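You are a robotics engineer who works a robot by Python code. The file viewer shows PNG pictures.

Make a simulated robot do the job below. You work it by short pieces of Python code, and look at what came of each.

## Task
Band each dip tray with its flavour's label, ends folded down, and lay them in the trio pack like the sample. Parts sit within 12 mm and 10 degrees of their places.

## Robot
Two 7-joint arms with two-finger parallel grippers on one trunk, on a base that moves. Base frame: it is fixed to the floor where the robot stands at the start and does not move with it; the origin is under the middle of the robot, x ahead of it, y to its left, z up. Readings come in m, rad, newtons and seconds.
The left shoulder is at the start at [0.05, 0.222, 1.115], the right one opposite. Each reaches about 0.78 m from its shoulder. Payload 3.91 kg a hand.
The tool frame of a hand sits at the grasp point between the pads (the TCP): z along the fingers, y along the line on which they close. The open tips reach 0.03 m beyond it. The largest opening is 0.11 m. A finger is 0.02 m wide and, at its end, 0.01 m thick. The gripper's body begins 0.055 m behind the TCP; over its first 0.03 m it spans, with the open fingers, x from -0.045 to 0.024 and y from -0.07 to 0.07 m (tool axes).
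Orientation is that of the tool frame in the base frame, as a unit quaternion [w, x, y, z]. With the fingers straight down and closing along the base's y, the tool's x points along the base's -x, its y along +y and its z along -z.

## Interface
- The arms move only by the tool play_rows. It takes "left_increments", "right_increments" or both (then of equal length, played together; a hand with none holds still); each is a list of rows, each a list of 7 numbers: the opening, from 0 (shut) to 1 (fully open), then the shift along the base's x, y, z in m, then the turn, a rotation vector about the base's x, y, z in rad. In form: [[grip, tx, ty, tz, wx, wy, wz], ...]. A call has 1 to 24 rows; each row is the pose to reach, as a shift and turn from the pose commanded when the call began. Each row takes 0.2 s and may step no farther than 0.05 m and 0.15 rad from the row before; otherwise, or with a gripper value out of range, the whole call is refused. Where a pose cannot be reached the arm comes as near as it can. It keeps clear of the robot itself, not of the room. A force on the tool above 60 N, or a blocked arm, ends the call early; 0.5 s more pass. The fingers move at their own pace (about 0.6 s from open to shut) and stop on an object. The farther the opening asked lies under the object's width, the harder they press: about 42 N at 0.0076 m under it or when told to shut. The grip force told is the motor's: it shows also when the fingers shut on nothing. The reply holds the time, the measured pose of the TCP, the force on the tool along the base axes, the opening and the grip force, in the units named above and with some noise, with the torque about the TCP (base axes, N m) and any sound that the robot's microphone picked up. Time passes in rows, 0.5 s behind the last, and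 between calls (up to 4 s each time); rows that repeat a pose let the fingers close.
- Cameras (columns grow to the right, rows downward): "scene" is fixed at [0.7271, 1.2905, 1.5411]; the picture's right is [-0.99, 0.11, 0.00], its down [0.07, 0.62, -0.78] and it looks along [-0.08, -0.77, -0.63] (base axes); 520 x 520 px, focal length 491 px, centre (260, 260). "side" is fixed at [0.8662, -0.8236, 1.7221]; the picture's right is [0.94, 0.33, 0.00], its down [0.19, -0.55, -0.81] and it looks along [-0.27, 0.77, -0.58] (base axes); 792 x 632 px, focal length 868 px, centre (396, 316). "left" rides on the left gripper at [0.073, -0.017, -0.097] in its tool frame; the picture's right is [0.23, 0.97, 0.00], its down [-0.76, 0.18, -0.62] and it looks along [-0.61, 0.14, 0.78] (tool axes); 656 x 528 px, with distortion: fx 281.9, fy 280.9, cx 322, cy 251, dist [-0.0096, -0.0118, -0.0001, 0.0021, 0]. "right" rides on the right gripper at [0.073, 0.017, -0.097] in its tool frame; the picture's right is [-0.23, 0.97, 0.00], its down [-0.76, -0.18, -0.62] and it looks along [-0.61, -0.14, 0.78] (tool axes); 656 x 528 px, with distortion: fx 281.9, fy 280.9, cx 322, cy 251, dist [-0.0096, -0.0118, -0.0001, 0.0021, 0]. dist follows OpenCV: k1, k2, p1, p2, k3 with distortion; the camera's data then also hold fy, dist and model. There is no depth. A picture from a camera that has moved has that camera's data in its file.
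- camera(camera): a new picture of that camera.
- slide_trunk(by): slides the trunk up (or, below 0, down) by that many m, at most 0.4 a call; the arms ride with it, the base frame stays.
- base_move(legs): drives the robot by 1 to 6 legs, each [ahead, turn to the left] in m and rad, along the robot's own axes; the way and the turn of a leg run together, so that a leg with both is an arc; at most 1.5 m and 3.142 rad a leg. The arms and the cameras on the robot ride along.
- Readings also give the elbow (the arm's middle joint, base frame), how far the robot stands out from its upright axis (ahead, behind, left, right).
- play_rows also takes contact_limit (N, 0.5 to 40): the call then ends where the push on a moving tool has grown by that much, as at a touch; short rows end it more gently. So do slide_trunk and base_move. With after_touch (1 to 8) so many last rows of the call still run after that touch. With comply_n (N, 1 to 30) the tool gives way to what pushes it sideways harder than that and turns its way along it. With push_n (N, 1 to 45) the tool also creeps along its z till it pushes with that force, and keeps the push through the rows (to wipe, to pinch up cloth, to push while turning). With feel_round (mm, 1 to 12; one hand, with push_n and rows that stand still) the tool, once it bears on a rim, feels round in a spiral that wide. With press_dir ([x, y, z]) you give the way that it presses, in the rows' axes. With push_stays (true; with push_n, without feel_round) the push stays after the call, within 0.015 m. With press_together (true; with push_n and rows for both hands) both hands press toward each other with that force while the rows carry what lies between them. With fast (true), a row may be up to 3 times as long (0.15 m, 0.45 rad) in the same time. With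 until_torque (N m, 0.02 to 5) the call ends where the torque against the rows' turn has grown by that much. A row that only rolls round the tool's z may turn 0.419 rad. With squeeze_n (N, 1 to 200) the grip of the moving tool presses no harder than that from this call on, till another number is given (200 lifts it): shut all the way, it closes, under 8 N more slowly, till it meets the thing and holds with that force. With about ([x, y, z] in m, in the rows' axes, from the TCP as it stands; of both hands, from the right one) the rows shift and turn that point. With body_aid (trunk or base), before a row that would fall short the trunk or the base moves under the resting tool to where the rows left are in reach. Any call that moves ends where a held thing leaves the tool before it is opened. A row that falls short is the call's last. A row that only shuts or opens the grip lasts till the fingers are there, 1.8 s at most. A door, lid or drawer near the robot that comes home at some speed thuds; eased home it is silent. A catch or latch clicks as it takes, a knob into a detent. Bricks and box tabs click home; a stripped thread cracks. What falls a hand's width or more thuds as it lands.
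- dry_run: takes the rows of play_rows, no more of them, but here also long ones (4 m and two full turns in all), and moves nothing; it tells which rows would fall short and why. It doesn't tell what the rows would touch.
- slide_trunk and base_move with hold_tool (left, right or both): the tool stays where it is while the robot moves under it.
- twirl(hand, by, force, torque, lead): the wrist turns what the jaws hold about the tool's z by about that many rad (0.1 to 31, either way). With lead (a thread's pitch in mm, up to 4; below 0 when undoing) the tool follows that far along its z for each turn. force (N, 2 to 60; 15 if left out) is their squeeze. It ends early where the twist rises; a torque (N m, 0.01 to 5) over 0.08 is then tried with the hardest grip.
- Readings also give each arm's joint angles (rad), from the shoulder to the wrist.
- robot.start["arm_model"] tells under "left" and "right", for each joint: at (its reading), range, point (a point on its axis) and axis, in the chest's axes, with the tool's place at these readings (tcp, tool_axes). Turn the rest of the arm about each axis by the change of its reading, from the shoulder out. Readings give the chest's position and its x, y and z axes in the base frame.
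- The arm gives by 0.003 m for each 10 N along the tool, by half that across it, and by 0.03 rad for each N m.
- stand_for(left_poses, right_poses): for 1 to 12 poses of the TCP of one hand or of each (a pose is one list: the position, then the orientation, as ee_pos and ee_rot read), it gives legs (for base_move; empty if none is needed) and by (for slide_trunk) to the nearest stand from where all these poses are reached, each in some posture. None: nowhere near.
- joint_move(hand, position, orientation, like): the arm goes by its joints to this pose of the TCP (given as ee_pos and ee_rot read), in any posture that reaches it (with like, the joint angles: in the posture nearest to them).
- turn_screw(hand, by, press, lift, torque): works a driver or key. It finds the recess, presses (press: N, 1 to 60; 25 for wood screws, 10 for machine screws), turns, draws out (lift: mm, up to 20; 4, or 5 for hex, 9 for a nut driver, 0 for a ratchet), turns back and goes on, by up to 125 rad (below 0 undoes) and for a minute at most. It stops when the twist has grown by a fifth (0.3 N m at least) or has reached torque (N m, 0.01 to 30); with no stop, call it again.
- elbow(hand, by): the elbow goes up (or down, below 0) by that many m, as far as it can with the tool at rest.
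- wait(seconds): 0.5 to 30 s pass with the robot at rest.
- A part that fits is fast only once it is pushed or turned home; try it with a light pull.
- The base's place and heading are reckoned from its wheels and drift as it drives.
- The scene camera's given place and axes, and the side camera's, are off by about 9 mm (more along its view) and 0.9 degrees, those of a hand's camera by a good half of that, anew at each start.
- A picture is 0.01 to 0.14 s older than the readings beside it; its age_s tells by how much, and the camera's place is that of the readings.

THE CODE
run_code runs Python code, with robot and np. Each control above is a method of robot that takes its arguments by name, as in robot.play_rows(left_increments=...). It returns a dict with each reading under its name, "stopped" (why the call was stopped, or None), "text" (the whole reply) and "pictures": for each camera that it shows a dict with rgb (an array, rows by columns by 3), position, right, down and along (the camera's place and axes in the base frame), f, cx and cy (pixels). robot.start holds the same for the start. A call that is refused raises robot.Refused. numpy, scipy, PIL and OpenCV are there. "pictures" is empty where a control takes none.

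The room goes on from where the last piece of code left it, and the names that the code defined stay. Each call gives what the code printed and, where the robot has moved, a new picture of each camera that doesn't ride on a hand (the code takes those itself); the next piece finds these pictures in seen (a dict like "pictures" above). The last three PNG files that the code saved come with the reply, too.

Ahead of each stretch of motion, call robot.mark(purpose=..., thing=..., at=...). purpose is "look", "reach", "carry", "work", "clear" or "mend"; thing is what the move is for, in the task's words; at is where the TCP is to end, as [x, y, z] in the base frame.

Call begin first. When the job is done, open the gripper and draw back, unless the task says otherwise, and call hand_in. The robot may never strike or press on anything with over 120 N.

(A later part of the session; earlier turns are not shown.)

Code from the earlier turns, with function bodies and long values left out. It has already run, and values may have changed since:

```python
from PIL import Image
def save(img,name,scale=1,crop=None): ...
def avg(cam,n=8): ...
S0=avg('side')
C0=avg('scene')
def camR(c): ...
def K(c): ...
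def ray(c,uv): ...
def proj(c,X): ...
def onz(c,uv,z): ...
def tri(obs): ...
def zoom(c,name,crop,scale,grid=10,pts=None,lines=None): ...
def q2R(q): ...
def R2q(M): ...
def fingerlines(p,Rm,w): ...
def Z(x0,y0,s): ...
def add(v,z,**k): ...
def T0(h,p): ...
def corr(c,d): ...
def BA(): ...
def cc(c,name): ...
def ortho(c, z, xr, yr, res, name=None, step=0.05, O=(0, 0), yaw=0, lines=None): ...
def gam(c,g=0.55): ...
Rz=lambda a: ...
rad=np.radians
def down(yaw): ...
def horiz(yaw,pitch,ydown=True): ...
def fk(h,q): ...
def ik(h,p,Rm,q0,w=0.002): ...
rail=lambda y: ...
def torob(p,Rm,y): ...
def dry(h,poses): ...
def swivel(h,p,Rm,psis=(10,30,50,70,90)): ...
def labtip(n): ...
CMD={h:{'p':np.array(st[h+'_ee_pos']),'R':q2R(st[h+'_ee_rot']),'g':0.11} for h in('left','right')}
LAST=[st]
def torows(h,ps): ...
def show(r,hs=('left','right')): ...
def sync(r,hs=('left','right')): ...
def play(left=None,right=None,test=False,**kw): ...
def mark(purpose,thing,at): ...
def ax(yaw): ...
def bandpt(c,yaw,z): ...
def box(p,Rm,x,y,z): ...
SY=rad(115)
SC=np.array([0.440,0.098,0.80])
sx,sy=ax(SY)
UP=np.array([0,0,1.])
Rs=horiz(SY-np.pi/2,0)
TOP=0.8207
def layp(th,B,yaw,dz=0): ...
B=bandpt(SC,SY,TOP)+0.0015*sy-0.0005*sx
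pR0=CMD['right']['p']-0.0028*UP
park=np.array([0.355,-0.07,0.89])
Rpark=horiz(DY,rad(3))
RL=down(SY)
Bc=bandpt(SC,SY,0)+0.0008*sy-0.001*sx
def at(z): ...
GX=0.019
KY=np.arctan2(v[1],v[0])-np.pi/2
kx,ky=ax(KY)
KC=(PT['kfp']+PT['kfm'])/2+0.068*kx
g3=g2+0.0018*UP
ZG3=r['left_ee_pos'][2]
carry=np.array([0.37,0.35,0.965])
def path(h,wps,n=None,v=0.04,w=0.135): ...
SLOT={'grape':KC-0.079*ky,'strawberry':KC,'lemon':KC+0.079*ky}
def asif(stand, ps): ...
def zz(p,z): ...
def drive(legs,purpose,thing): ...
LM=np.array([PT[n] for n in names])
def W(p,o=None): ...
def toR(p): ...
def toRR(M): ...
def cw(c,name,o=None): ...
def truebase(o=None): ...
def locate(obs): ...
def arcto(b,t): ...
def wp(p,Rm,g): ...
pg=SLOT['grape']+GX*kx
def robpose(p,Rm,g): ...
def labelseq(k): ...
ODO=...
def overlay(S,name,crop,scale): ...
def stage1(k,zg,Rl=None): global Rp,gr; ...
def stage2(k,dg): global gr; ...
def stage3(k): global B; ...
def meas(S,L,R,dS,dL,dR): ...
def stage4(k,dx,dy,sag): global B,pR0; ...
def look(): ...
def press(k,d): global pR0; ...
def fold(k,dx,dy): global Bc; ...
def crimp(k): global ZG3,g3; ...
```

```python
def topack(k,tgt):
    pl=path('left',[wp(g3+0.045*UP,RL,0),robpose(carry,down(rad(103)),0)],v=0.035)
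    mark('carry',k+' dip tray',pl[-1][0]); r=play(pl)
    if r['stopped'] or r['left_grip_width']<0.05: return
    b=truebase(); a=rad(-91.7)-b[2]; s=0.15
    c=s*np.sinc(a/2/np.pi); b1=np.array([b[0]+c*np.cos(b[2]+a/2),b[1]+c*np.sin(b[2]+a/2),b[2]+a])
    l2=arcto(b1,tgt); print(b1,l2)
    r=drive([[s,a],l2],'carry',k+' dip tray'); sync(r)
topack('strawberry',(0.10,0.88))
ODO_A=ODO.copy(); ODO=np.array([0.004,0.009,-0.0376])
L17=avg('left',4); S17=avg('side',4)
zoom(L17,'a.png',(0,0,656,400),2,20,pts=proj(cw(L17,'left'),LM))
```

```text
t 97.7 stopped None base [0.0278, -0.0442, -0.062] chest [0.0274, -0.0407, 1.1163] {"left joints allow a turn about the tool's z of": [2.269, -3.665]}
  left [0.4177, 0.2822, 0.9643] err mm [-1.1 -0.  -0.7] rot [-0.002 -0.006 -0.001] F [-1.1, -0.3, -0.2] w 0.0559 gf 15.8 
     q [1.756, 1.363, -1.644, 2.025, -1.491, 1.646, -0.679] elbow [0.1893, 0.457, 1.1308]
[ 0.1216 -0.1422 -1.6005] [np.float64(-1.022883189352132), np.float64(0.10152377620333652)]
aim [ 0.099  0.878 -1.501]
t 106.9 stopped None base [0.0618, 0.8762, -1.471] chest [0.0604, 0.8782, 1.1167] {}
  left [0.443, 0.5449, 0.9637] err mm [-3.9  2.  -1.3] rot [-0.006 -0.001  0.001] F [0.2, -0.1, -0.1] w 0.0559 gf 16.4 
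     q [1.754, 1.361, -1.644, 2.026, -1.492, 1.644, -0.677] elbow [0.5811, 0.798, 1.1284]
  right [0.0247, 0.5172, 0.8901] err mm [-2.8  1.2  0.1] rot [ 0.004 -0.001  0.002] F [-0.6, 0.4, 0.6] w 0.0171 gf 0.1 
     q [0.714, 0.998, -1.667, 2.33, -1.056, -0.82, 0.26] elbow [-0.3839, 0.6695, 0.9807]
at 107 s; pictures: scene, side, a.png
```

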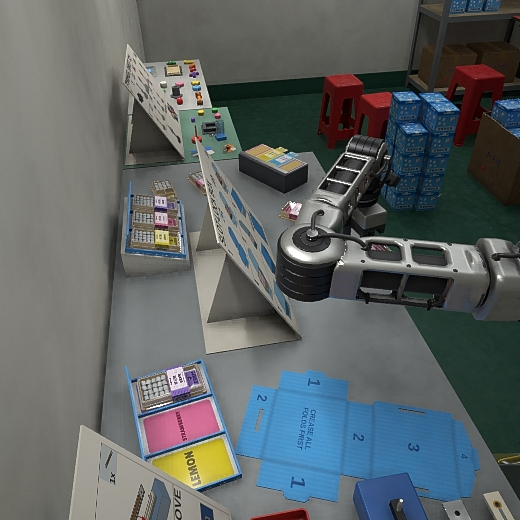

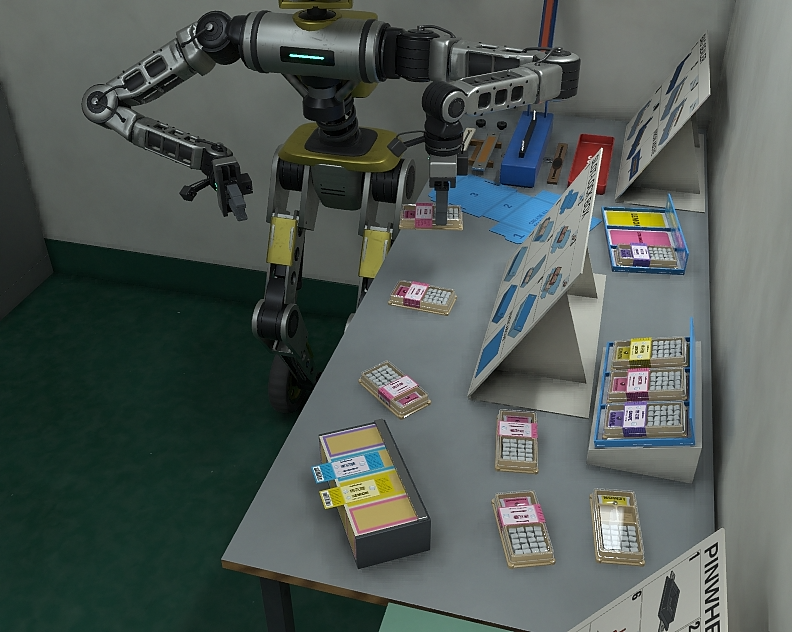

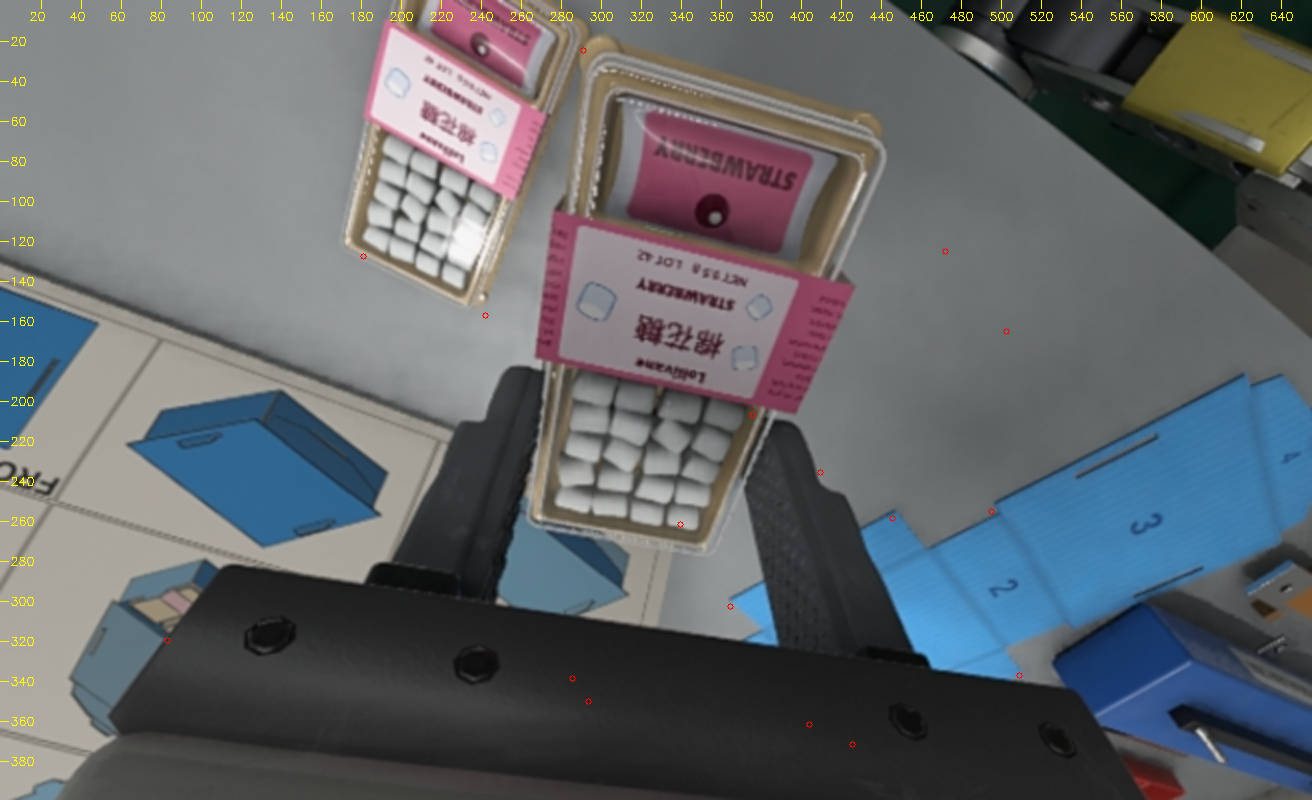

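```python
ODO=locate([(L17,'left',Z(0,0,2),dict(b2mp=(480,296),sh1=(895,510),sh3=(994,503),sh5=(731,598),sh2=(1022,673)))])
def overslot(k,via):
    global pg
    pg=SLOT[k]+GX*kx
    pl=path('left',[wp(v_,down(KY),0) for v_ in via]+[wp(zz(pg,0.885),down(KY),0)],v=0.035)
    if play(pl,test=True):
        mark('carry',k+' dip tray',pl[-1][0]); play(pl)
    Ll=avg('left',4); Cs=avg('scene',4); Ss=avg('side',4)
    ortho(cw(Ll,'left'),0.814,(-0.09,0.09),(-0.14,0.14),0.00025,'b.png',0.01,KC,KY)
    zt=LAST[0]['left_ee_pos'][2]-(ZG3-0.8205)
    ims=[ortho(c,zt,(-0.08,0.08),(-0.05,0.05),0.00025,None,0.01,SLOT[k],KY) for c in (cw(Ll,'left'),cc(Ss,'side'),cc(Cs,'scene'))]
    Image.fromarray(np.hstack(ims)).save('a.png')
overslot('strawberry',[(0.60,0.725,0.955),(0.75,0.785,0.915)])
```

```text
odo [ 0.0146  0.0099 -0.0315] res [ 1.   0.4 -0.3 -0.8  0.3 -0.3 -0.8  0.4 -0.5 -1.2] true base [ 0.104   0.8837 -1.5025] -86.08851135219821
dry: 16 every row is in reach
t 110.5 stopped None base [0.0617, 0.8765, -1.471] chest [0.0606, 0.8779, 1.1208] {"left joints allow a turn about the tool's z of": [0.698, -5.236]}
  left [0.8028, 0.8181, 0.8857] err mm [-0.9  0.9  0.7] rot [ 0.005  0.005 -0.003] F [-0.1, 0.3, -0.7] w 0.0559 gf 16.0 
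     q [1.735, 1.957, -1.787, 1.107, -1.599, 1.491, -2.251] elbow [0.5604, 0.9699, 1.0983]
at 110 s; pictures: scene, side, b.png, a.png
```

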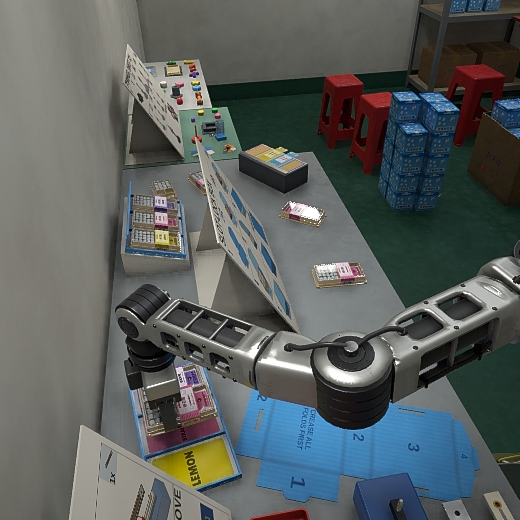

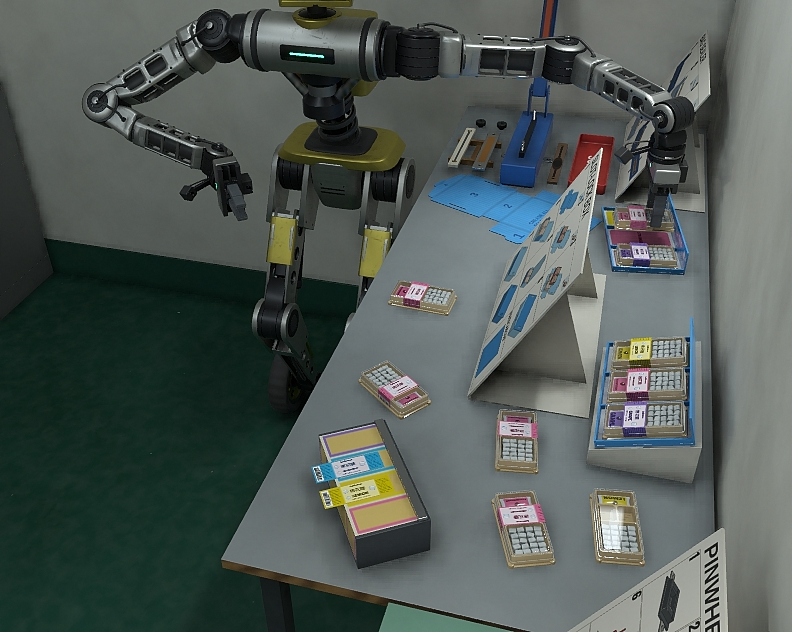

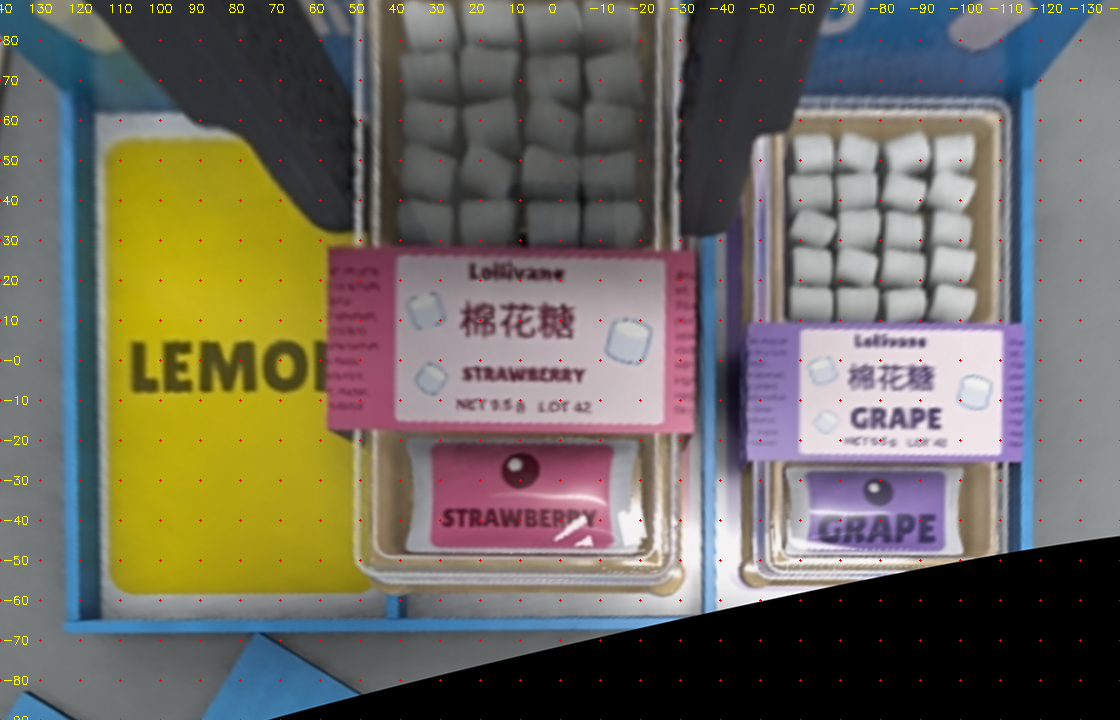

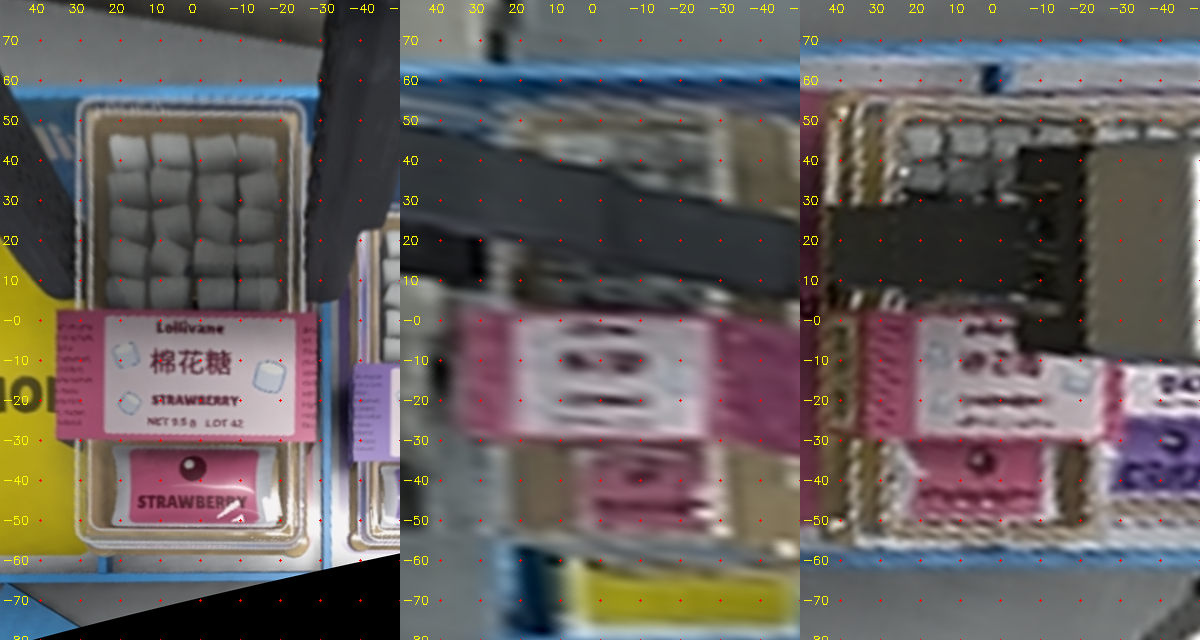

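```python
def setin(k,dx,dy):
    ODO[:2]-=(dx*kx+dy*ky)[:2]
    mark('carry',k+' dip tray',toR(zz(pg,0.847)))
    play(path('left',[wp(zz(pg,0.856),down(KY),0)],n=3))
    r=play(path('left',[wp(zz(pg,0.844),down(KY),0)],n=3),contact_limit=3)
    Ll=avg('left',4); zoom(Ll,'a.png',(100,0,606,330),2,20)
setin('strawberry',0.001,0.0)
Sc=cc(S0,'side'); zs=Z(480,400,7)
f1,f2,f3=onz(Sc,[zs(833,1122),zs(1135,1140),zs(783,674)],0.8033)
Ly=np.arctan2(*(f1-f3)[[1,0]]); Ly2=np.arctan2(*(f2-f1)[[1,0]])-np.pi/2; Lc_=(f2+f3)/2
print(f1,f2,f3,Lc_,np.degrees([Ly,Ly2])); Ly=(2*Ly+Ly2)/3
ortho(Sc,0.8195,(-0.08,0.08),(-0.06,0.06),0.0003,'b.png',0.01,Lc_,Ly)
print('stand corner',onz(Sc,[(586,463),(691,482)],0.80),'wall',onz(Sc,[(717,500),(712,400)],0.8))
print('pinwheel top',tri([(Sc,(724,528)),(cc(C0,'scene'),(123,72))]), onz(cc(C0,'scene'),[(184,158),(124,165)],0.8))
```

```text
t 111.4 stopped None base [0.0617, 0.8765, -1.471] chest [0.06, 0.8795, 1.1169] {"left joints allow a turn about the tool's z of": [0.698, -5.236]}
  left [0.8032, 0.8176, 0.8564] err mm [-1.4  0.1  0.4] rot [ 0.005  0.005 -0.003] F [0.4, -0.6, -0.2] w 0.0559 gf 16.3 
     q [1.759, 1.939, -1.899, 1.073, -1.56, 1.41, -2.265] elbow [0.5598, 0.967, 1.0917]
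t 112.9 stopped stopped in row 3 (left hand): the force on the tool changed by as much as was asked; the commanded pose now lies on the row's line, as far along as the tool got base [0.0617, 0.8765, -1.471] chest [0.06, 0.8795, 1.1169] {"left joints allow a turn about the tool's z of": [0.698, -5.236], 'stopped in row 3 (left hand)': "the force on the tool changed by as much as was asked; the commanded pose now lies on the row's line, as far along as the tool got"}
  left [0.8045, 0.818, 0.8464] err mm [-0.1  0.5  2.4] rot [ 0.005  0.005 -0.003] F [-0.2, -0.1, -0.1] w 0.0559 gf 16.0 
     q [1.763, 1.932, -1.941, 1.063, -1.539, 1.377, -2.269] elbow [0.5635, 0.9618, 1.0924]
[ 0.8656 -0.0456  0.8033] [ 0.9189 -0.0319  0.8033] [0.8398 0.0625 0.8033] [0.8793 0.0153 0.8033] [-76.5834 -75.5892]
stand corner [[0.8224 0.1274 0.8   ]
 [0.9702 0.1373 0.8   ]] wall [[1.0067 0.1137 0.8   ]
 [0.9901 0.3311 0.8   ]]
pinwheel top (array([ 0.97  , -0.2107,  1.0852]), [array([0., 0.]), array([0., 0.])]) [[ 0.8243 -0.2105  0.8   ]
 [ 1.0171 -0.1887  0.8   ]]
at 113 s; pictures: scene, side, a.png, b.png
```

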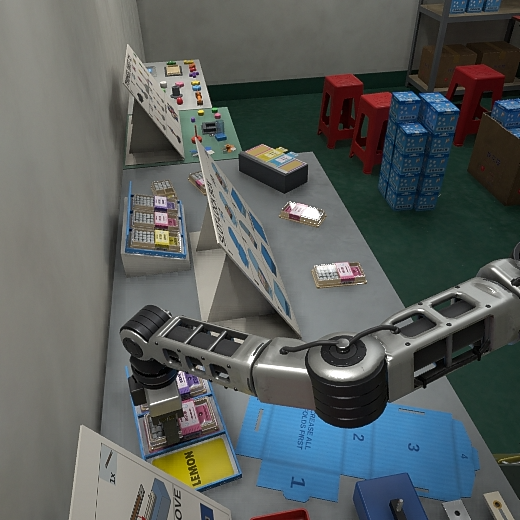

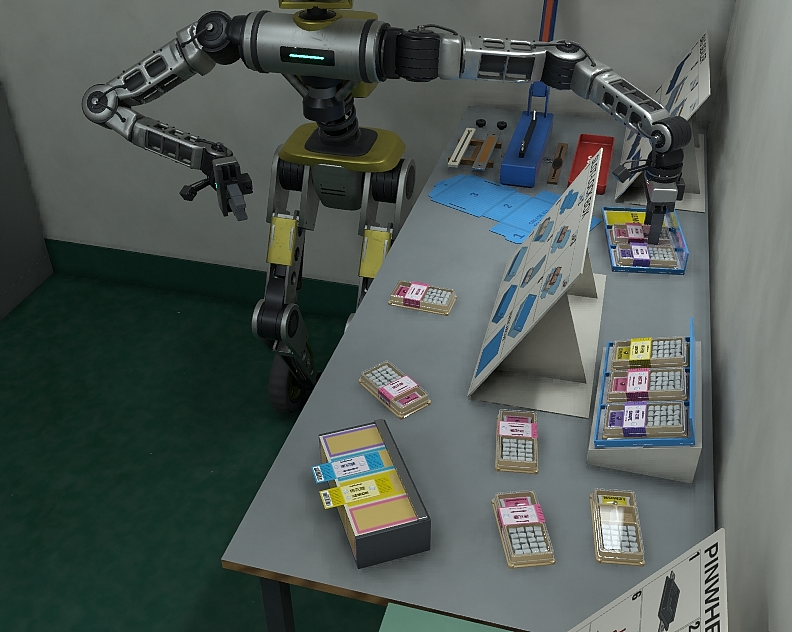

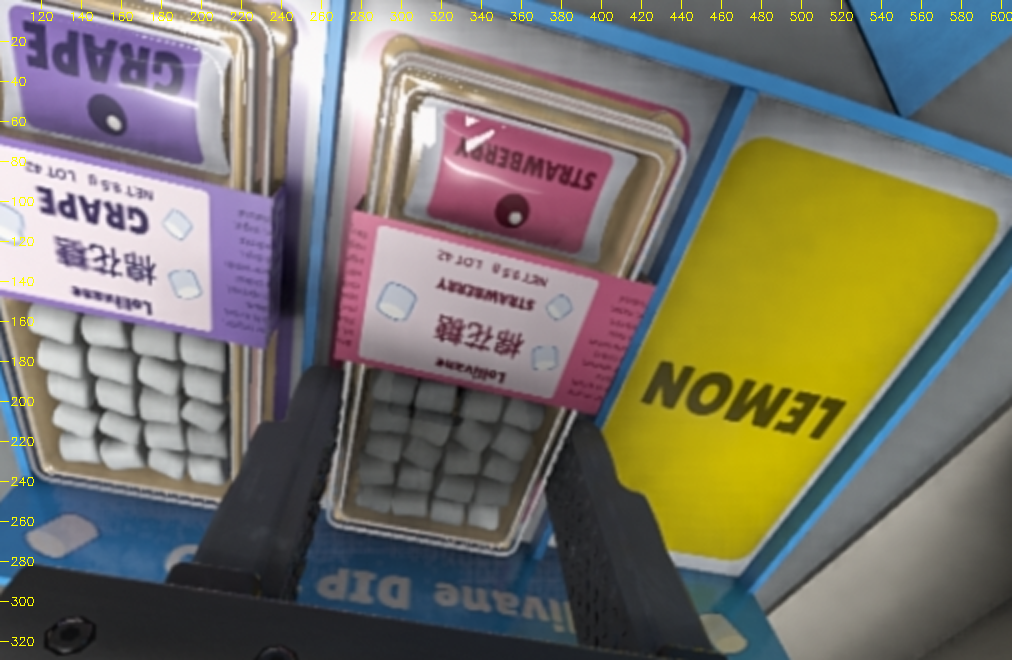

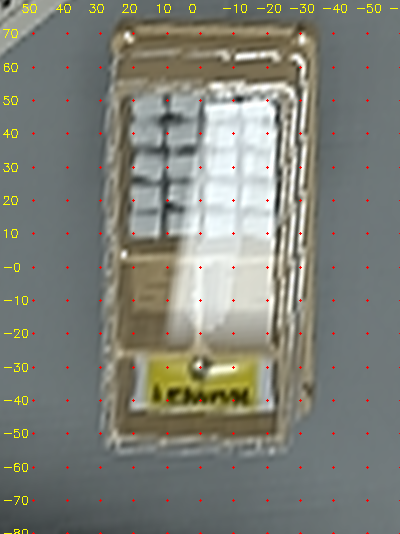

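```python
Ly=rad(-77.3)
p0=CMD['left']['p'].copy(); R0c=CMD['left']['R']; CMD['left']['g']=0.066
pl0=[(p0,R0c,0.066)]
pl=path('left',[(p0+0.03*UP,R0c,0.066),wp((0.74,0.785,0.905),down(rad(20)),0.072),wp((0.60,0.715,0.94),down(rad(65)),0.08),robpose((0.36,0.36,0.955),down(rad(140+86)),0.085)],w=0.145)
if play(pl0+pl,test=True):
    mark('clear','strawberry dip tray',pl[-1][0]); play(pl0+pl)
for standL in [(0.15,-0.08,rad(-88)),(0.15,-0.11,rad(-88))]:
    print(standL,end=' ')
    play(asif(standL,[((0.66,-0.25,0.945),down(rad(205))),((0.82,-0.04,0.92),down(rad(275))),(bandpt(Lc_,Ly,0.875),down(Ly)),(bandpt(Lc_,Ly,0.838),down(Ly)),(bandpt(Lc_,Ly,0.9),down(Ly)),((0.66,-0.25,0.95),down(rad(205))),((0.5,-0.45,0.95),down(rad(130)))]),test=True)
for stand in [(0.03,0.04,-0.1),(0.03,0.02,-0.05),(0.03,0.0,-0.05),(0.02,0.05,0.0)]:
    print(stand,end=' '); play(right=asif(stand,labelseq('lemon')),test=True)
C18=avg('scene',6); ortho(cc(C18,'scene'),0.8245,(-0.08,0.08),(-0.14,0.14),0.00025,'b.png',0.01,KC,KY)
```

```text
dry: 21 every row is in reach
t 117.8 stopped None base [0.0617, 0.8765, -1.471] chest [0.0614, 0.879, 1.1168] {"left joints allow a turn about the tool's z of": [4.363, -1.571]}
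  left [0.4553, 0.554, 0.9553] err mm [-0.5 -0.2  0.3] rot [ 0.002 -0.001  0.004] F [0.5, 0.3, 0.1] w 0.0849 gf 0.0 
     q [1.648, 1.405, -1.559, 2.03, -1.522, 1.649, 1.435] elbow [0.5811, 0.8102, 1.1208]
(0.15, -0.08, np.float64(-1.53588974175501)) dry: 7 every row is in reach
(0.15, -0.11, np.float64(-1.53588974175501)) dry: 7 every row is in reach
(0.03, 0.04, -0.1) dry: 7 every row is in reach
(0.03, 0.02, -0.05) dry: 7 every row is in reach
(0.03, 0.0, -0.05) dry: 7 every row is in reach
(0.02, 0.05, 0.0) dry: 7 every row is in reach
at 118 s; pictures: scene, side, b.png
```

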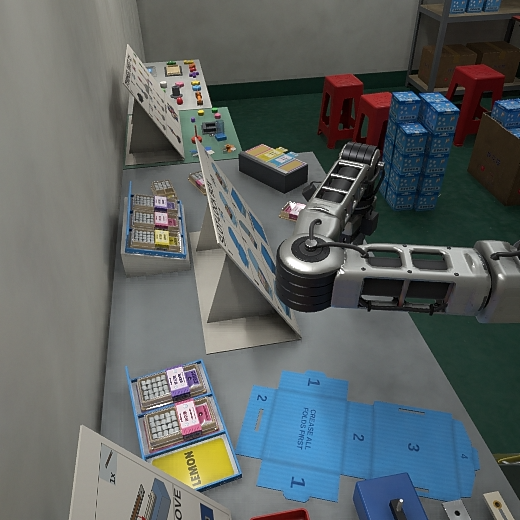

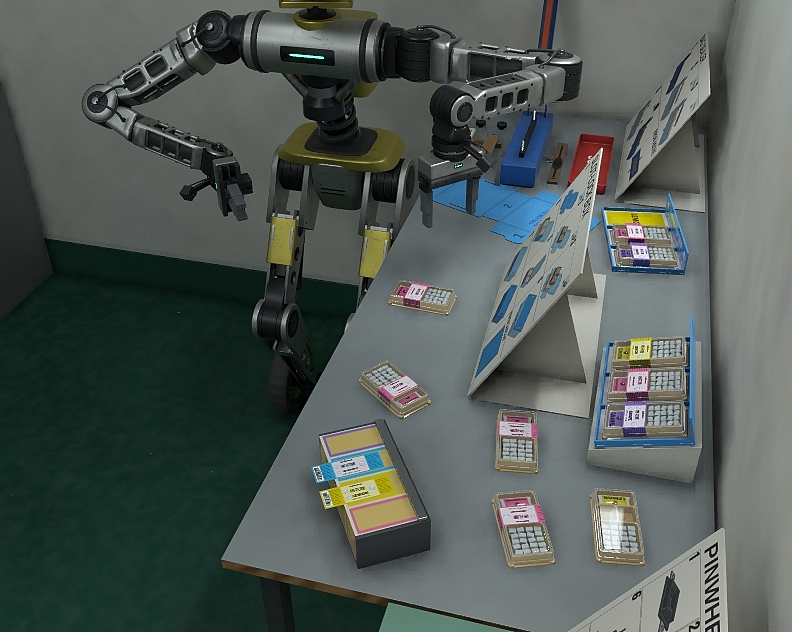

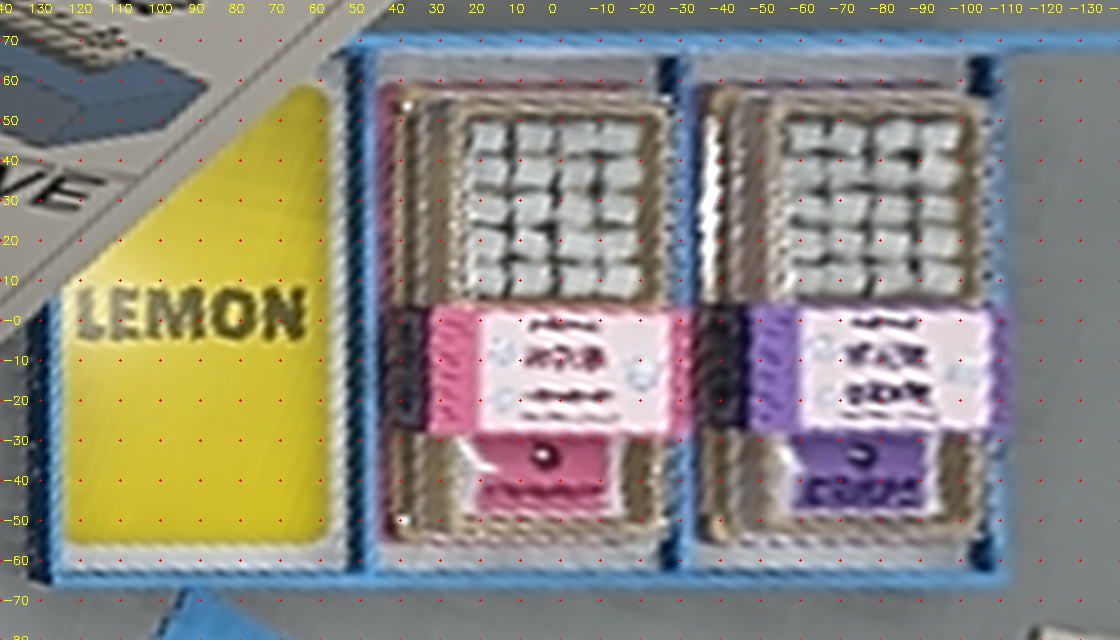

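```python
b=truebase(); l1=arcto(b,(0.146,-0.09)); print(b,l1)
r=drive([l1],'reach','lemon dip tray'); sync(r)
L19=avg('left',4); R19=avg('right',4); S19=avg('side',4); C19=avg('scene',4)
zoom(gam(L19,0.7),'a.png',(0,0,656,400),2,20,pts=proj(cw(L19,'left'),LM))
zoom(gam(R19,0.7),'b.png',(0,0,656,400),2,20,pts=proj(cw(R19,'right'),LM))
print(truebase())
ls=fingerlines(W(r['left_ee_pos']),Rz(ODO[2])@q2R(r['left_ee_rot']),0.085)[:-1]
zoom(gam(C19),'c.png',(230,30,350,130),7,10,lines=[proj(cc(C19,'scene'),l) for l in ls])
```

```text
[ 0.1029  0.8838 -1.5025] [np.float64(0.9748663208250055), np.float64(-0.0480558585539157)]
aim [ 0.135 -0.095 -1.519]
t 122.9 stopped None base [0.1328, -0.0969, -1.519] chest [0.1295, -0.0991, 1.1181] {}
  left [0.5096, -0.4391, 0.9547] err mm [-1.4 -1.3 -0.3] rot [ 0.    -0.004  0.006] F [0.2, 0.0, 0.4] w 0.0849 gf 0.1 
     q [1.646, 1.407, -1.559, 2.032, -1.522, 1.648, 1.431] elbow [0.6462, -0.188, 1.1244]
  right [0.0785, -0.4578, 0.8909] err mm [-0.1 -3.8  0.8] rot [0.001 0.001 0.003] F [-0.1, 0.0, -0.2] w 0.0171 gf 0.0 
     q [0.712, 0.998, -1.667, 2.328, -1.058, -0.82, 0.262] elbow [-0.3193, -0.286, 0.9804]
[ 0.1433 -0.0913 -1.5505]
at 123 s; pictures: scene, side, a.png, b.png, c.png
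```

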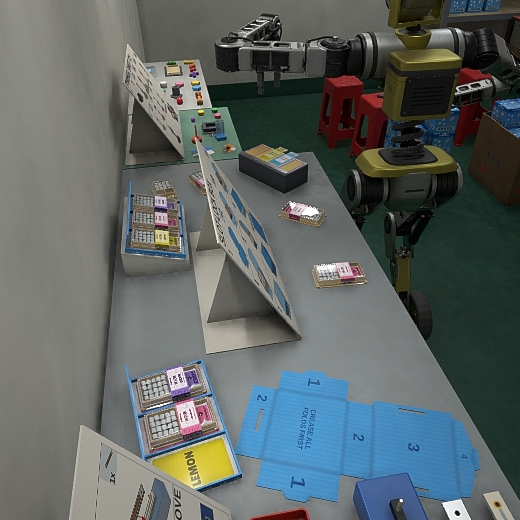

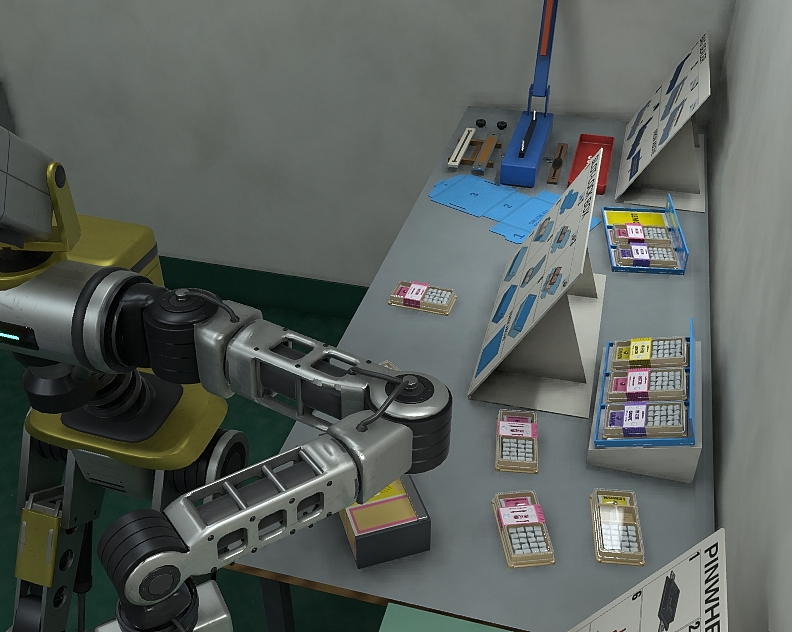

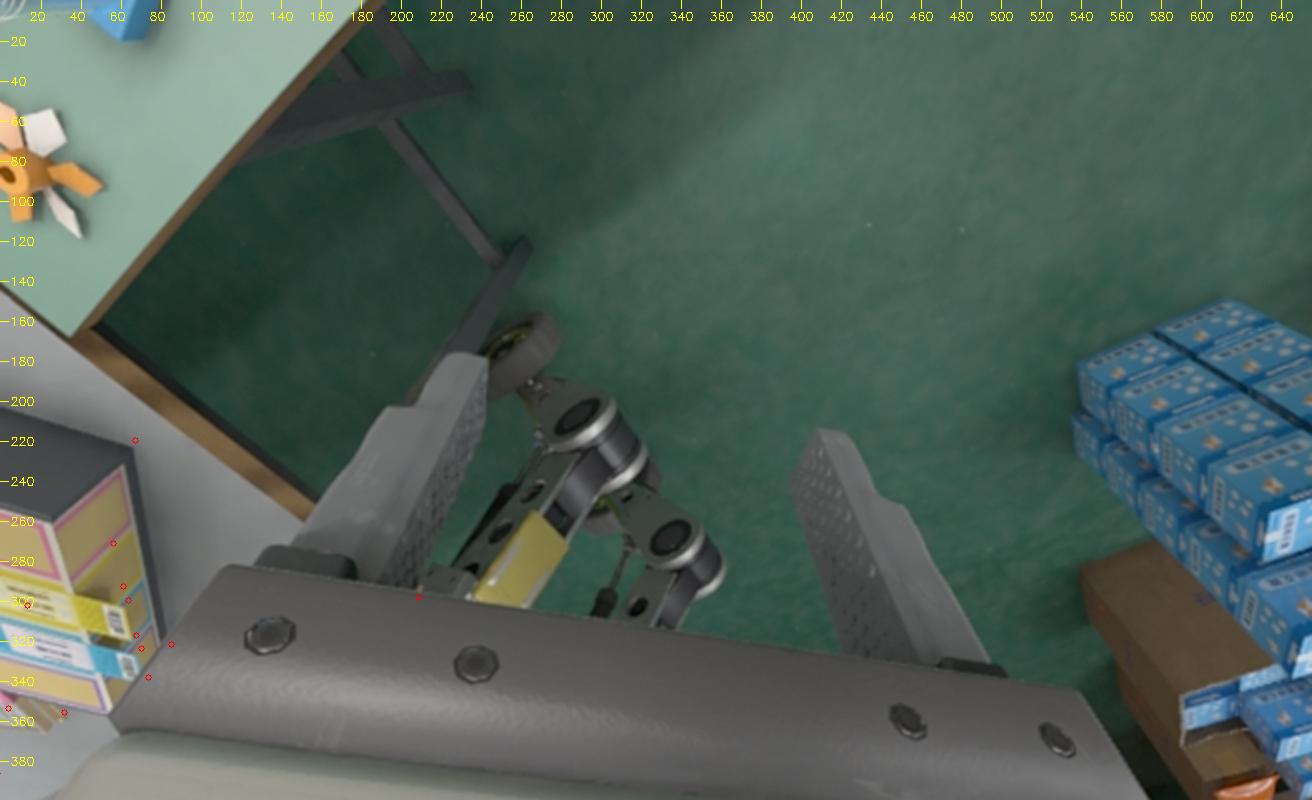

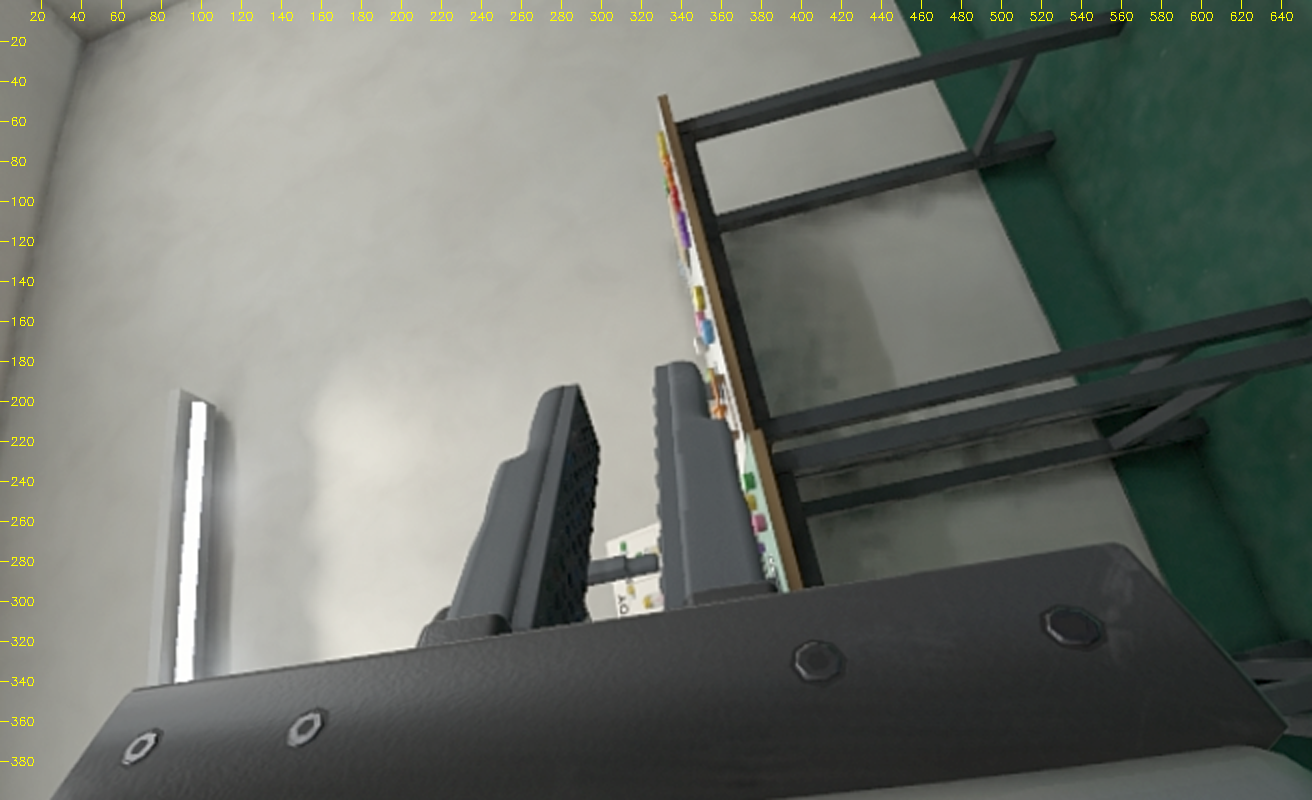

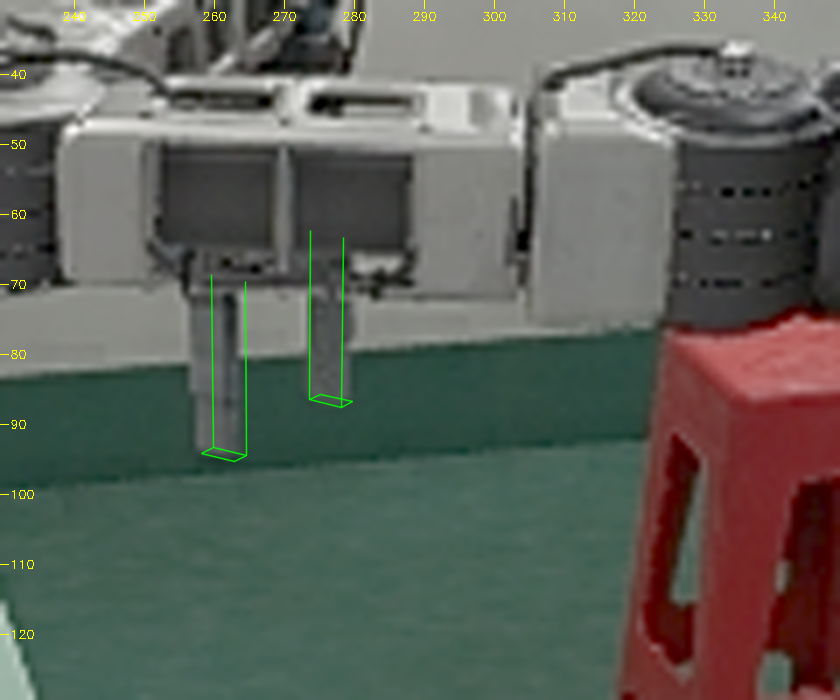

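```python
ODO[:2]+=[0.0,-0.005]
hl=bandpt(Lc_,Ly,0.882)
pl=path('left',[wp((0.66,-0.25,0.95),down(rad(203)),0.085),wp((0.83,-0.035,0.92),down(rad(272)),0.085),wp(hl,down(Ly),0.085)],w=0.145)
if play(pl,test=True):
    mark('reach','lemon dip tray',pl[-1][0]); play(pl)
L20=avg('left',4)
ortho(cw(L20,'left'),0.8195,(-0.08,0.08),(-0.06,0.06),0.0002,'a.png',0.01,Lc_,Ly)
zoom(L20,'c.png',(0,0,656,400),2,20)
```

```text
dry: 20 every row is in reach
t 127.4 stopped None base [0.1329, -0.0972, -1.519] chest [0.1295, -0.0978, 1.1203] {"left joints allow a turn about the tool's z of": [4.887, -1.047]}
  left [0.8615, 0.0477, 0.8832] err mm [-0.5 -1.8  1.2] rot [-0.002  0.004  0.002] F [0.5, -0.3, -0.6] w 0.0849 gf 0.1 
     q [1.733, 2.321, -1.662, 0.913, -1.672, 1.527, 1.939] elbow [0.5772, 0.061, 1.085]
at 127 s; pictures: scene, side, a.png, c.png
```

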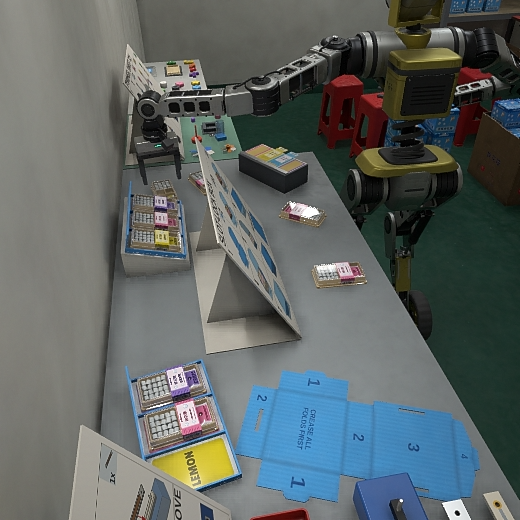

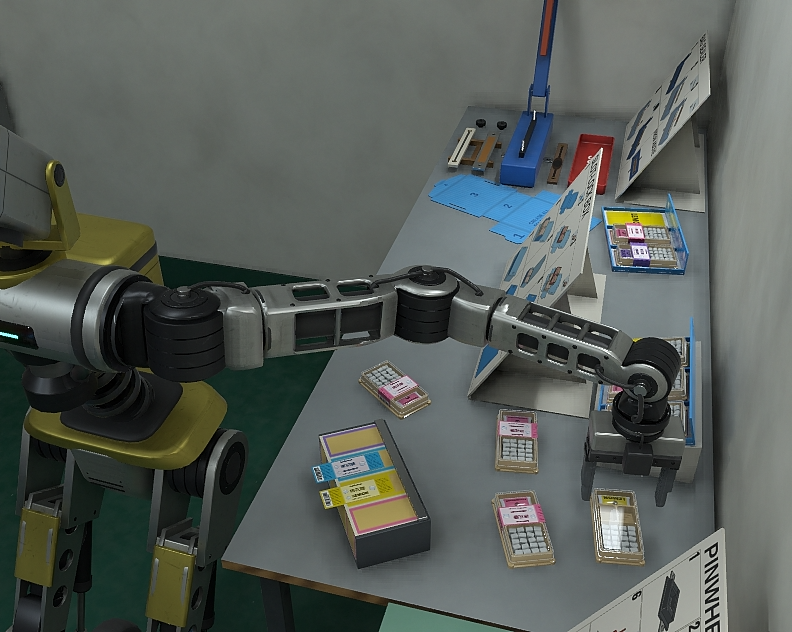

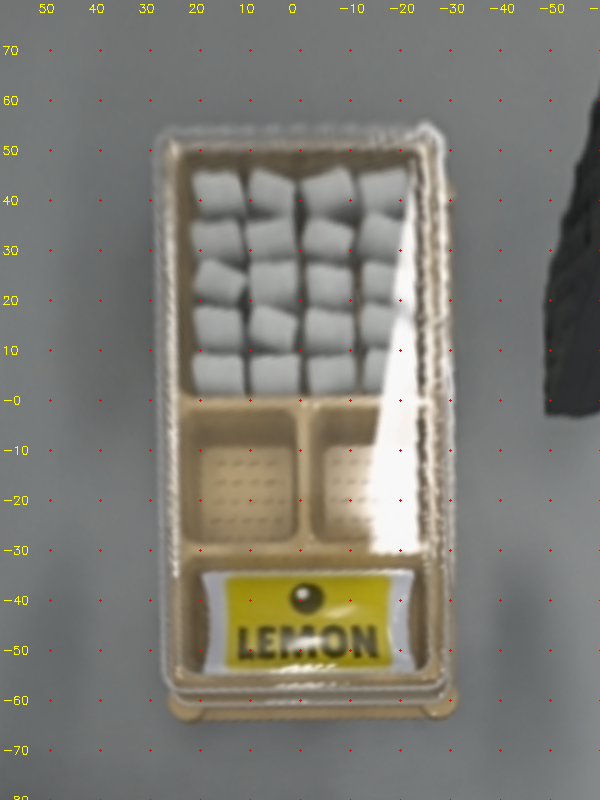

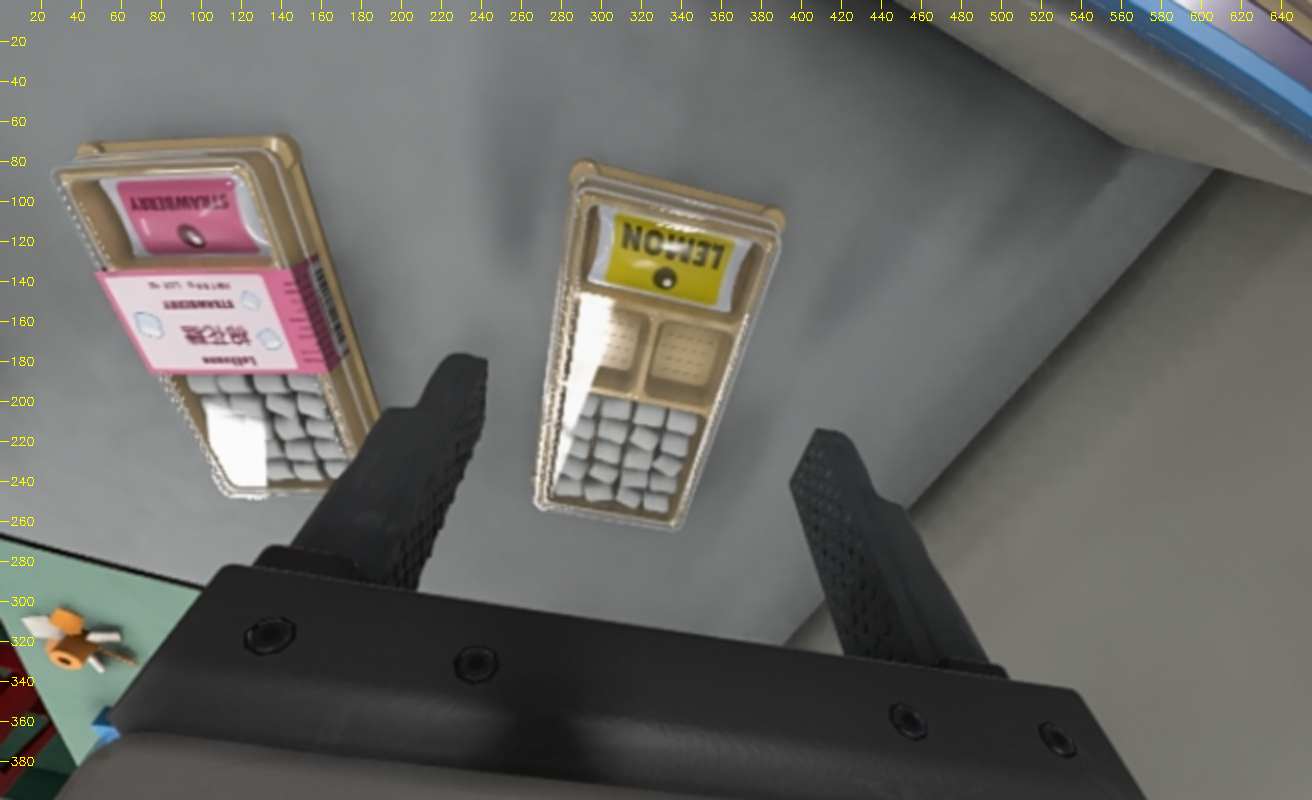

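```python
Ly+=rad(0.5)
gl=bandpt(Lc_,Ly,0.838)-0.001*ax(Ly)[0]
mark('reach','lemon dip tray',toR(gl))
pl=path('left',[wp(gl,down(Ly),0.074)],n=3); pl+=[wp(gl,down(Ly),0)]
r=play(pl); ZGL=r['left_ee_pos'][2]
pl=path('left',[wp(gl+0.045*UP,down(Ly),0),wp((0.82,-0.04,0.925),down(rad(265)),0),wp((0.66,-0.26,0.955),down(rad(185)),0),robpose((0.40,0.28,0.95),down(rad(165)),0)],v=0.035,w=0.14)
if 0.05<r['left_grip_width']<0.06 and play(pl,test=True):
    mark('carry','lemon dip tray',pl[-1][0]); play(pl[:18]); r=play(pl[18:])
    if not r['stopped']:
        b=truebase(); r=drive([[-0.18,-0.06-b[2]]],'carry','lemon dip tray'); sync(r)
        ODO=ODO_A+[0.008,0,0.004]
L21=avg('left',4); R21=avg('right',4); S21=avg('side',4)
zoom(L21,'a.png',(0,0,656,400),2,20,pts=proj(cw(L21,'left'),LM))
zoom(R21,'b.png',(0,0,656,400),2,20,pts=proj(cw(R21,'right'),LM))
print(truebase())
```

```text
t 129.7 stopped None base [0.1329, -0.0972, -1.519] chest [0.1294, -0.0989, 1.1182] {"left joints allow a turn about the tool's z of": [4.887, -1.047]}
  left [0.8634, 0.0495, 0.8382] err mm [ 1.8 -0.9  0.2] rot [-0.     0.003  0.   ] F [0.4, -0.4, -0.5] w 0.056 gf 16.2 
     q [1.841, 2.311, -1.768, 0.857, -1.71, 1.459, 1.922] elbow [0.577, 0.0535, 1.0647]
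dry: 30 left hand would fall short: row 13 (row 13: joint 2, 7 at its end (1 is at the shoulder); short by 0.029 m and 3.665 rad; another posture of the arm reaches the last pose; with body_aid the robot looks for a place from which the rows are in reach)
[ 0.1434 -0.0966 -1.5505]
at 130 s; pictures: scene, side, a.png, b.png
```

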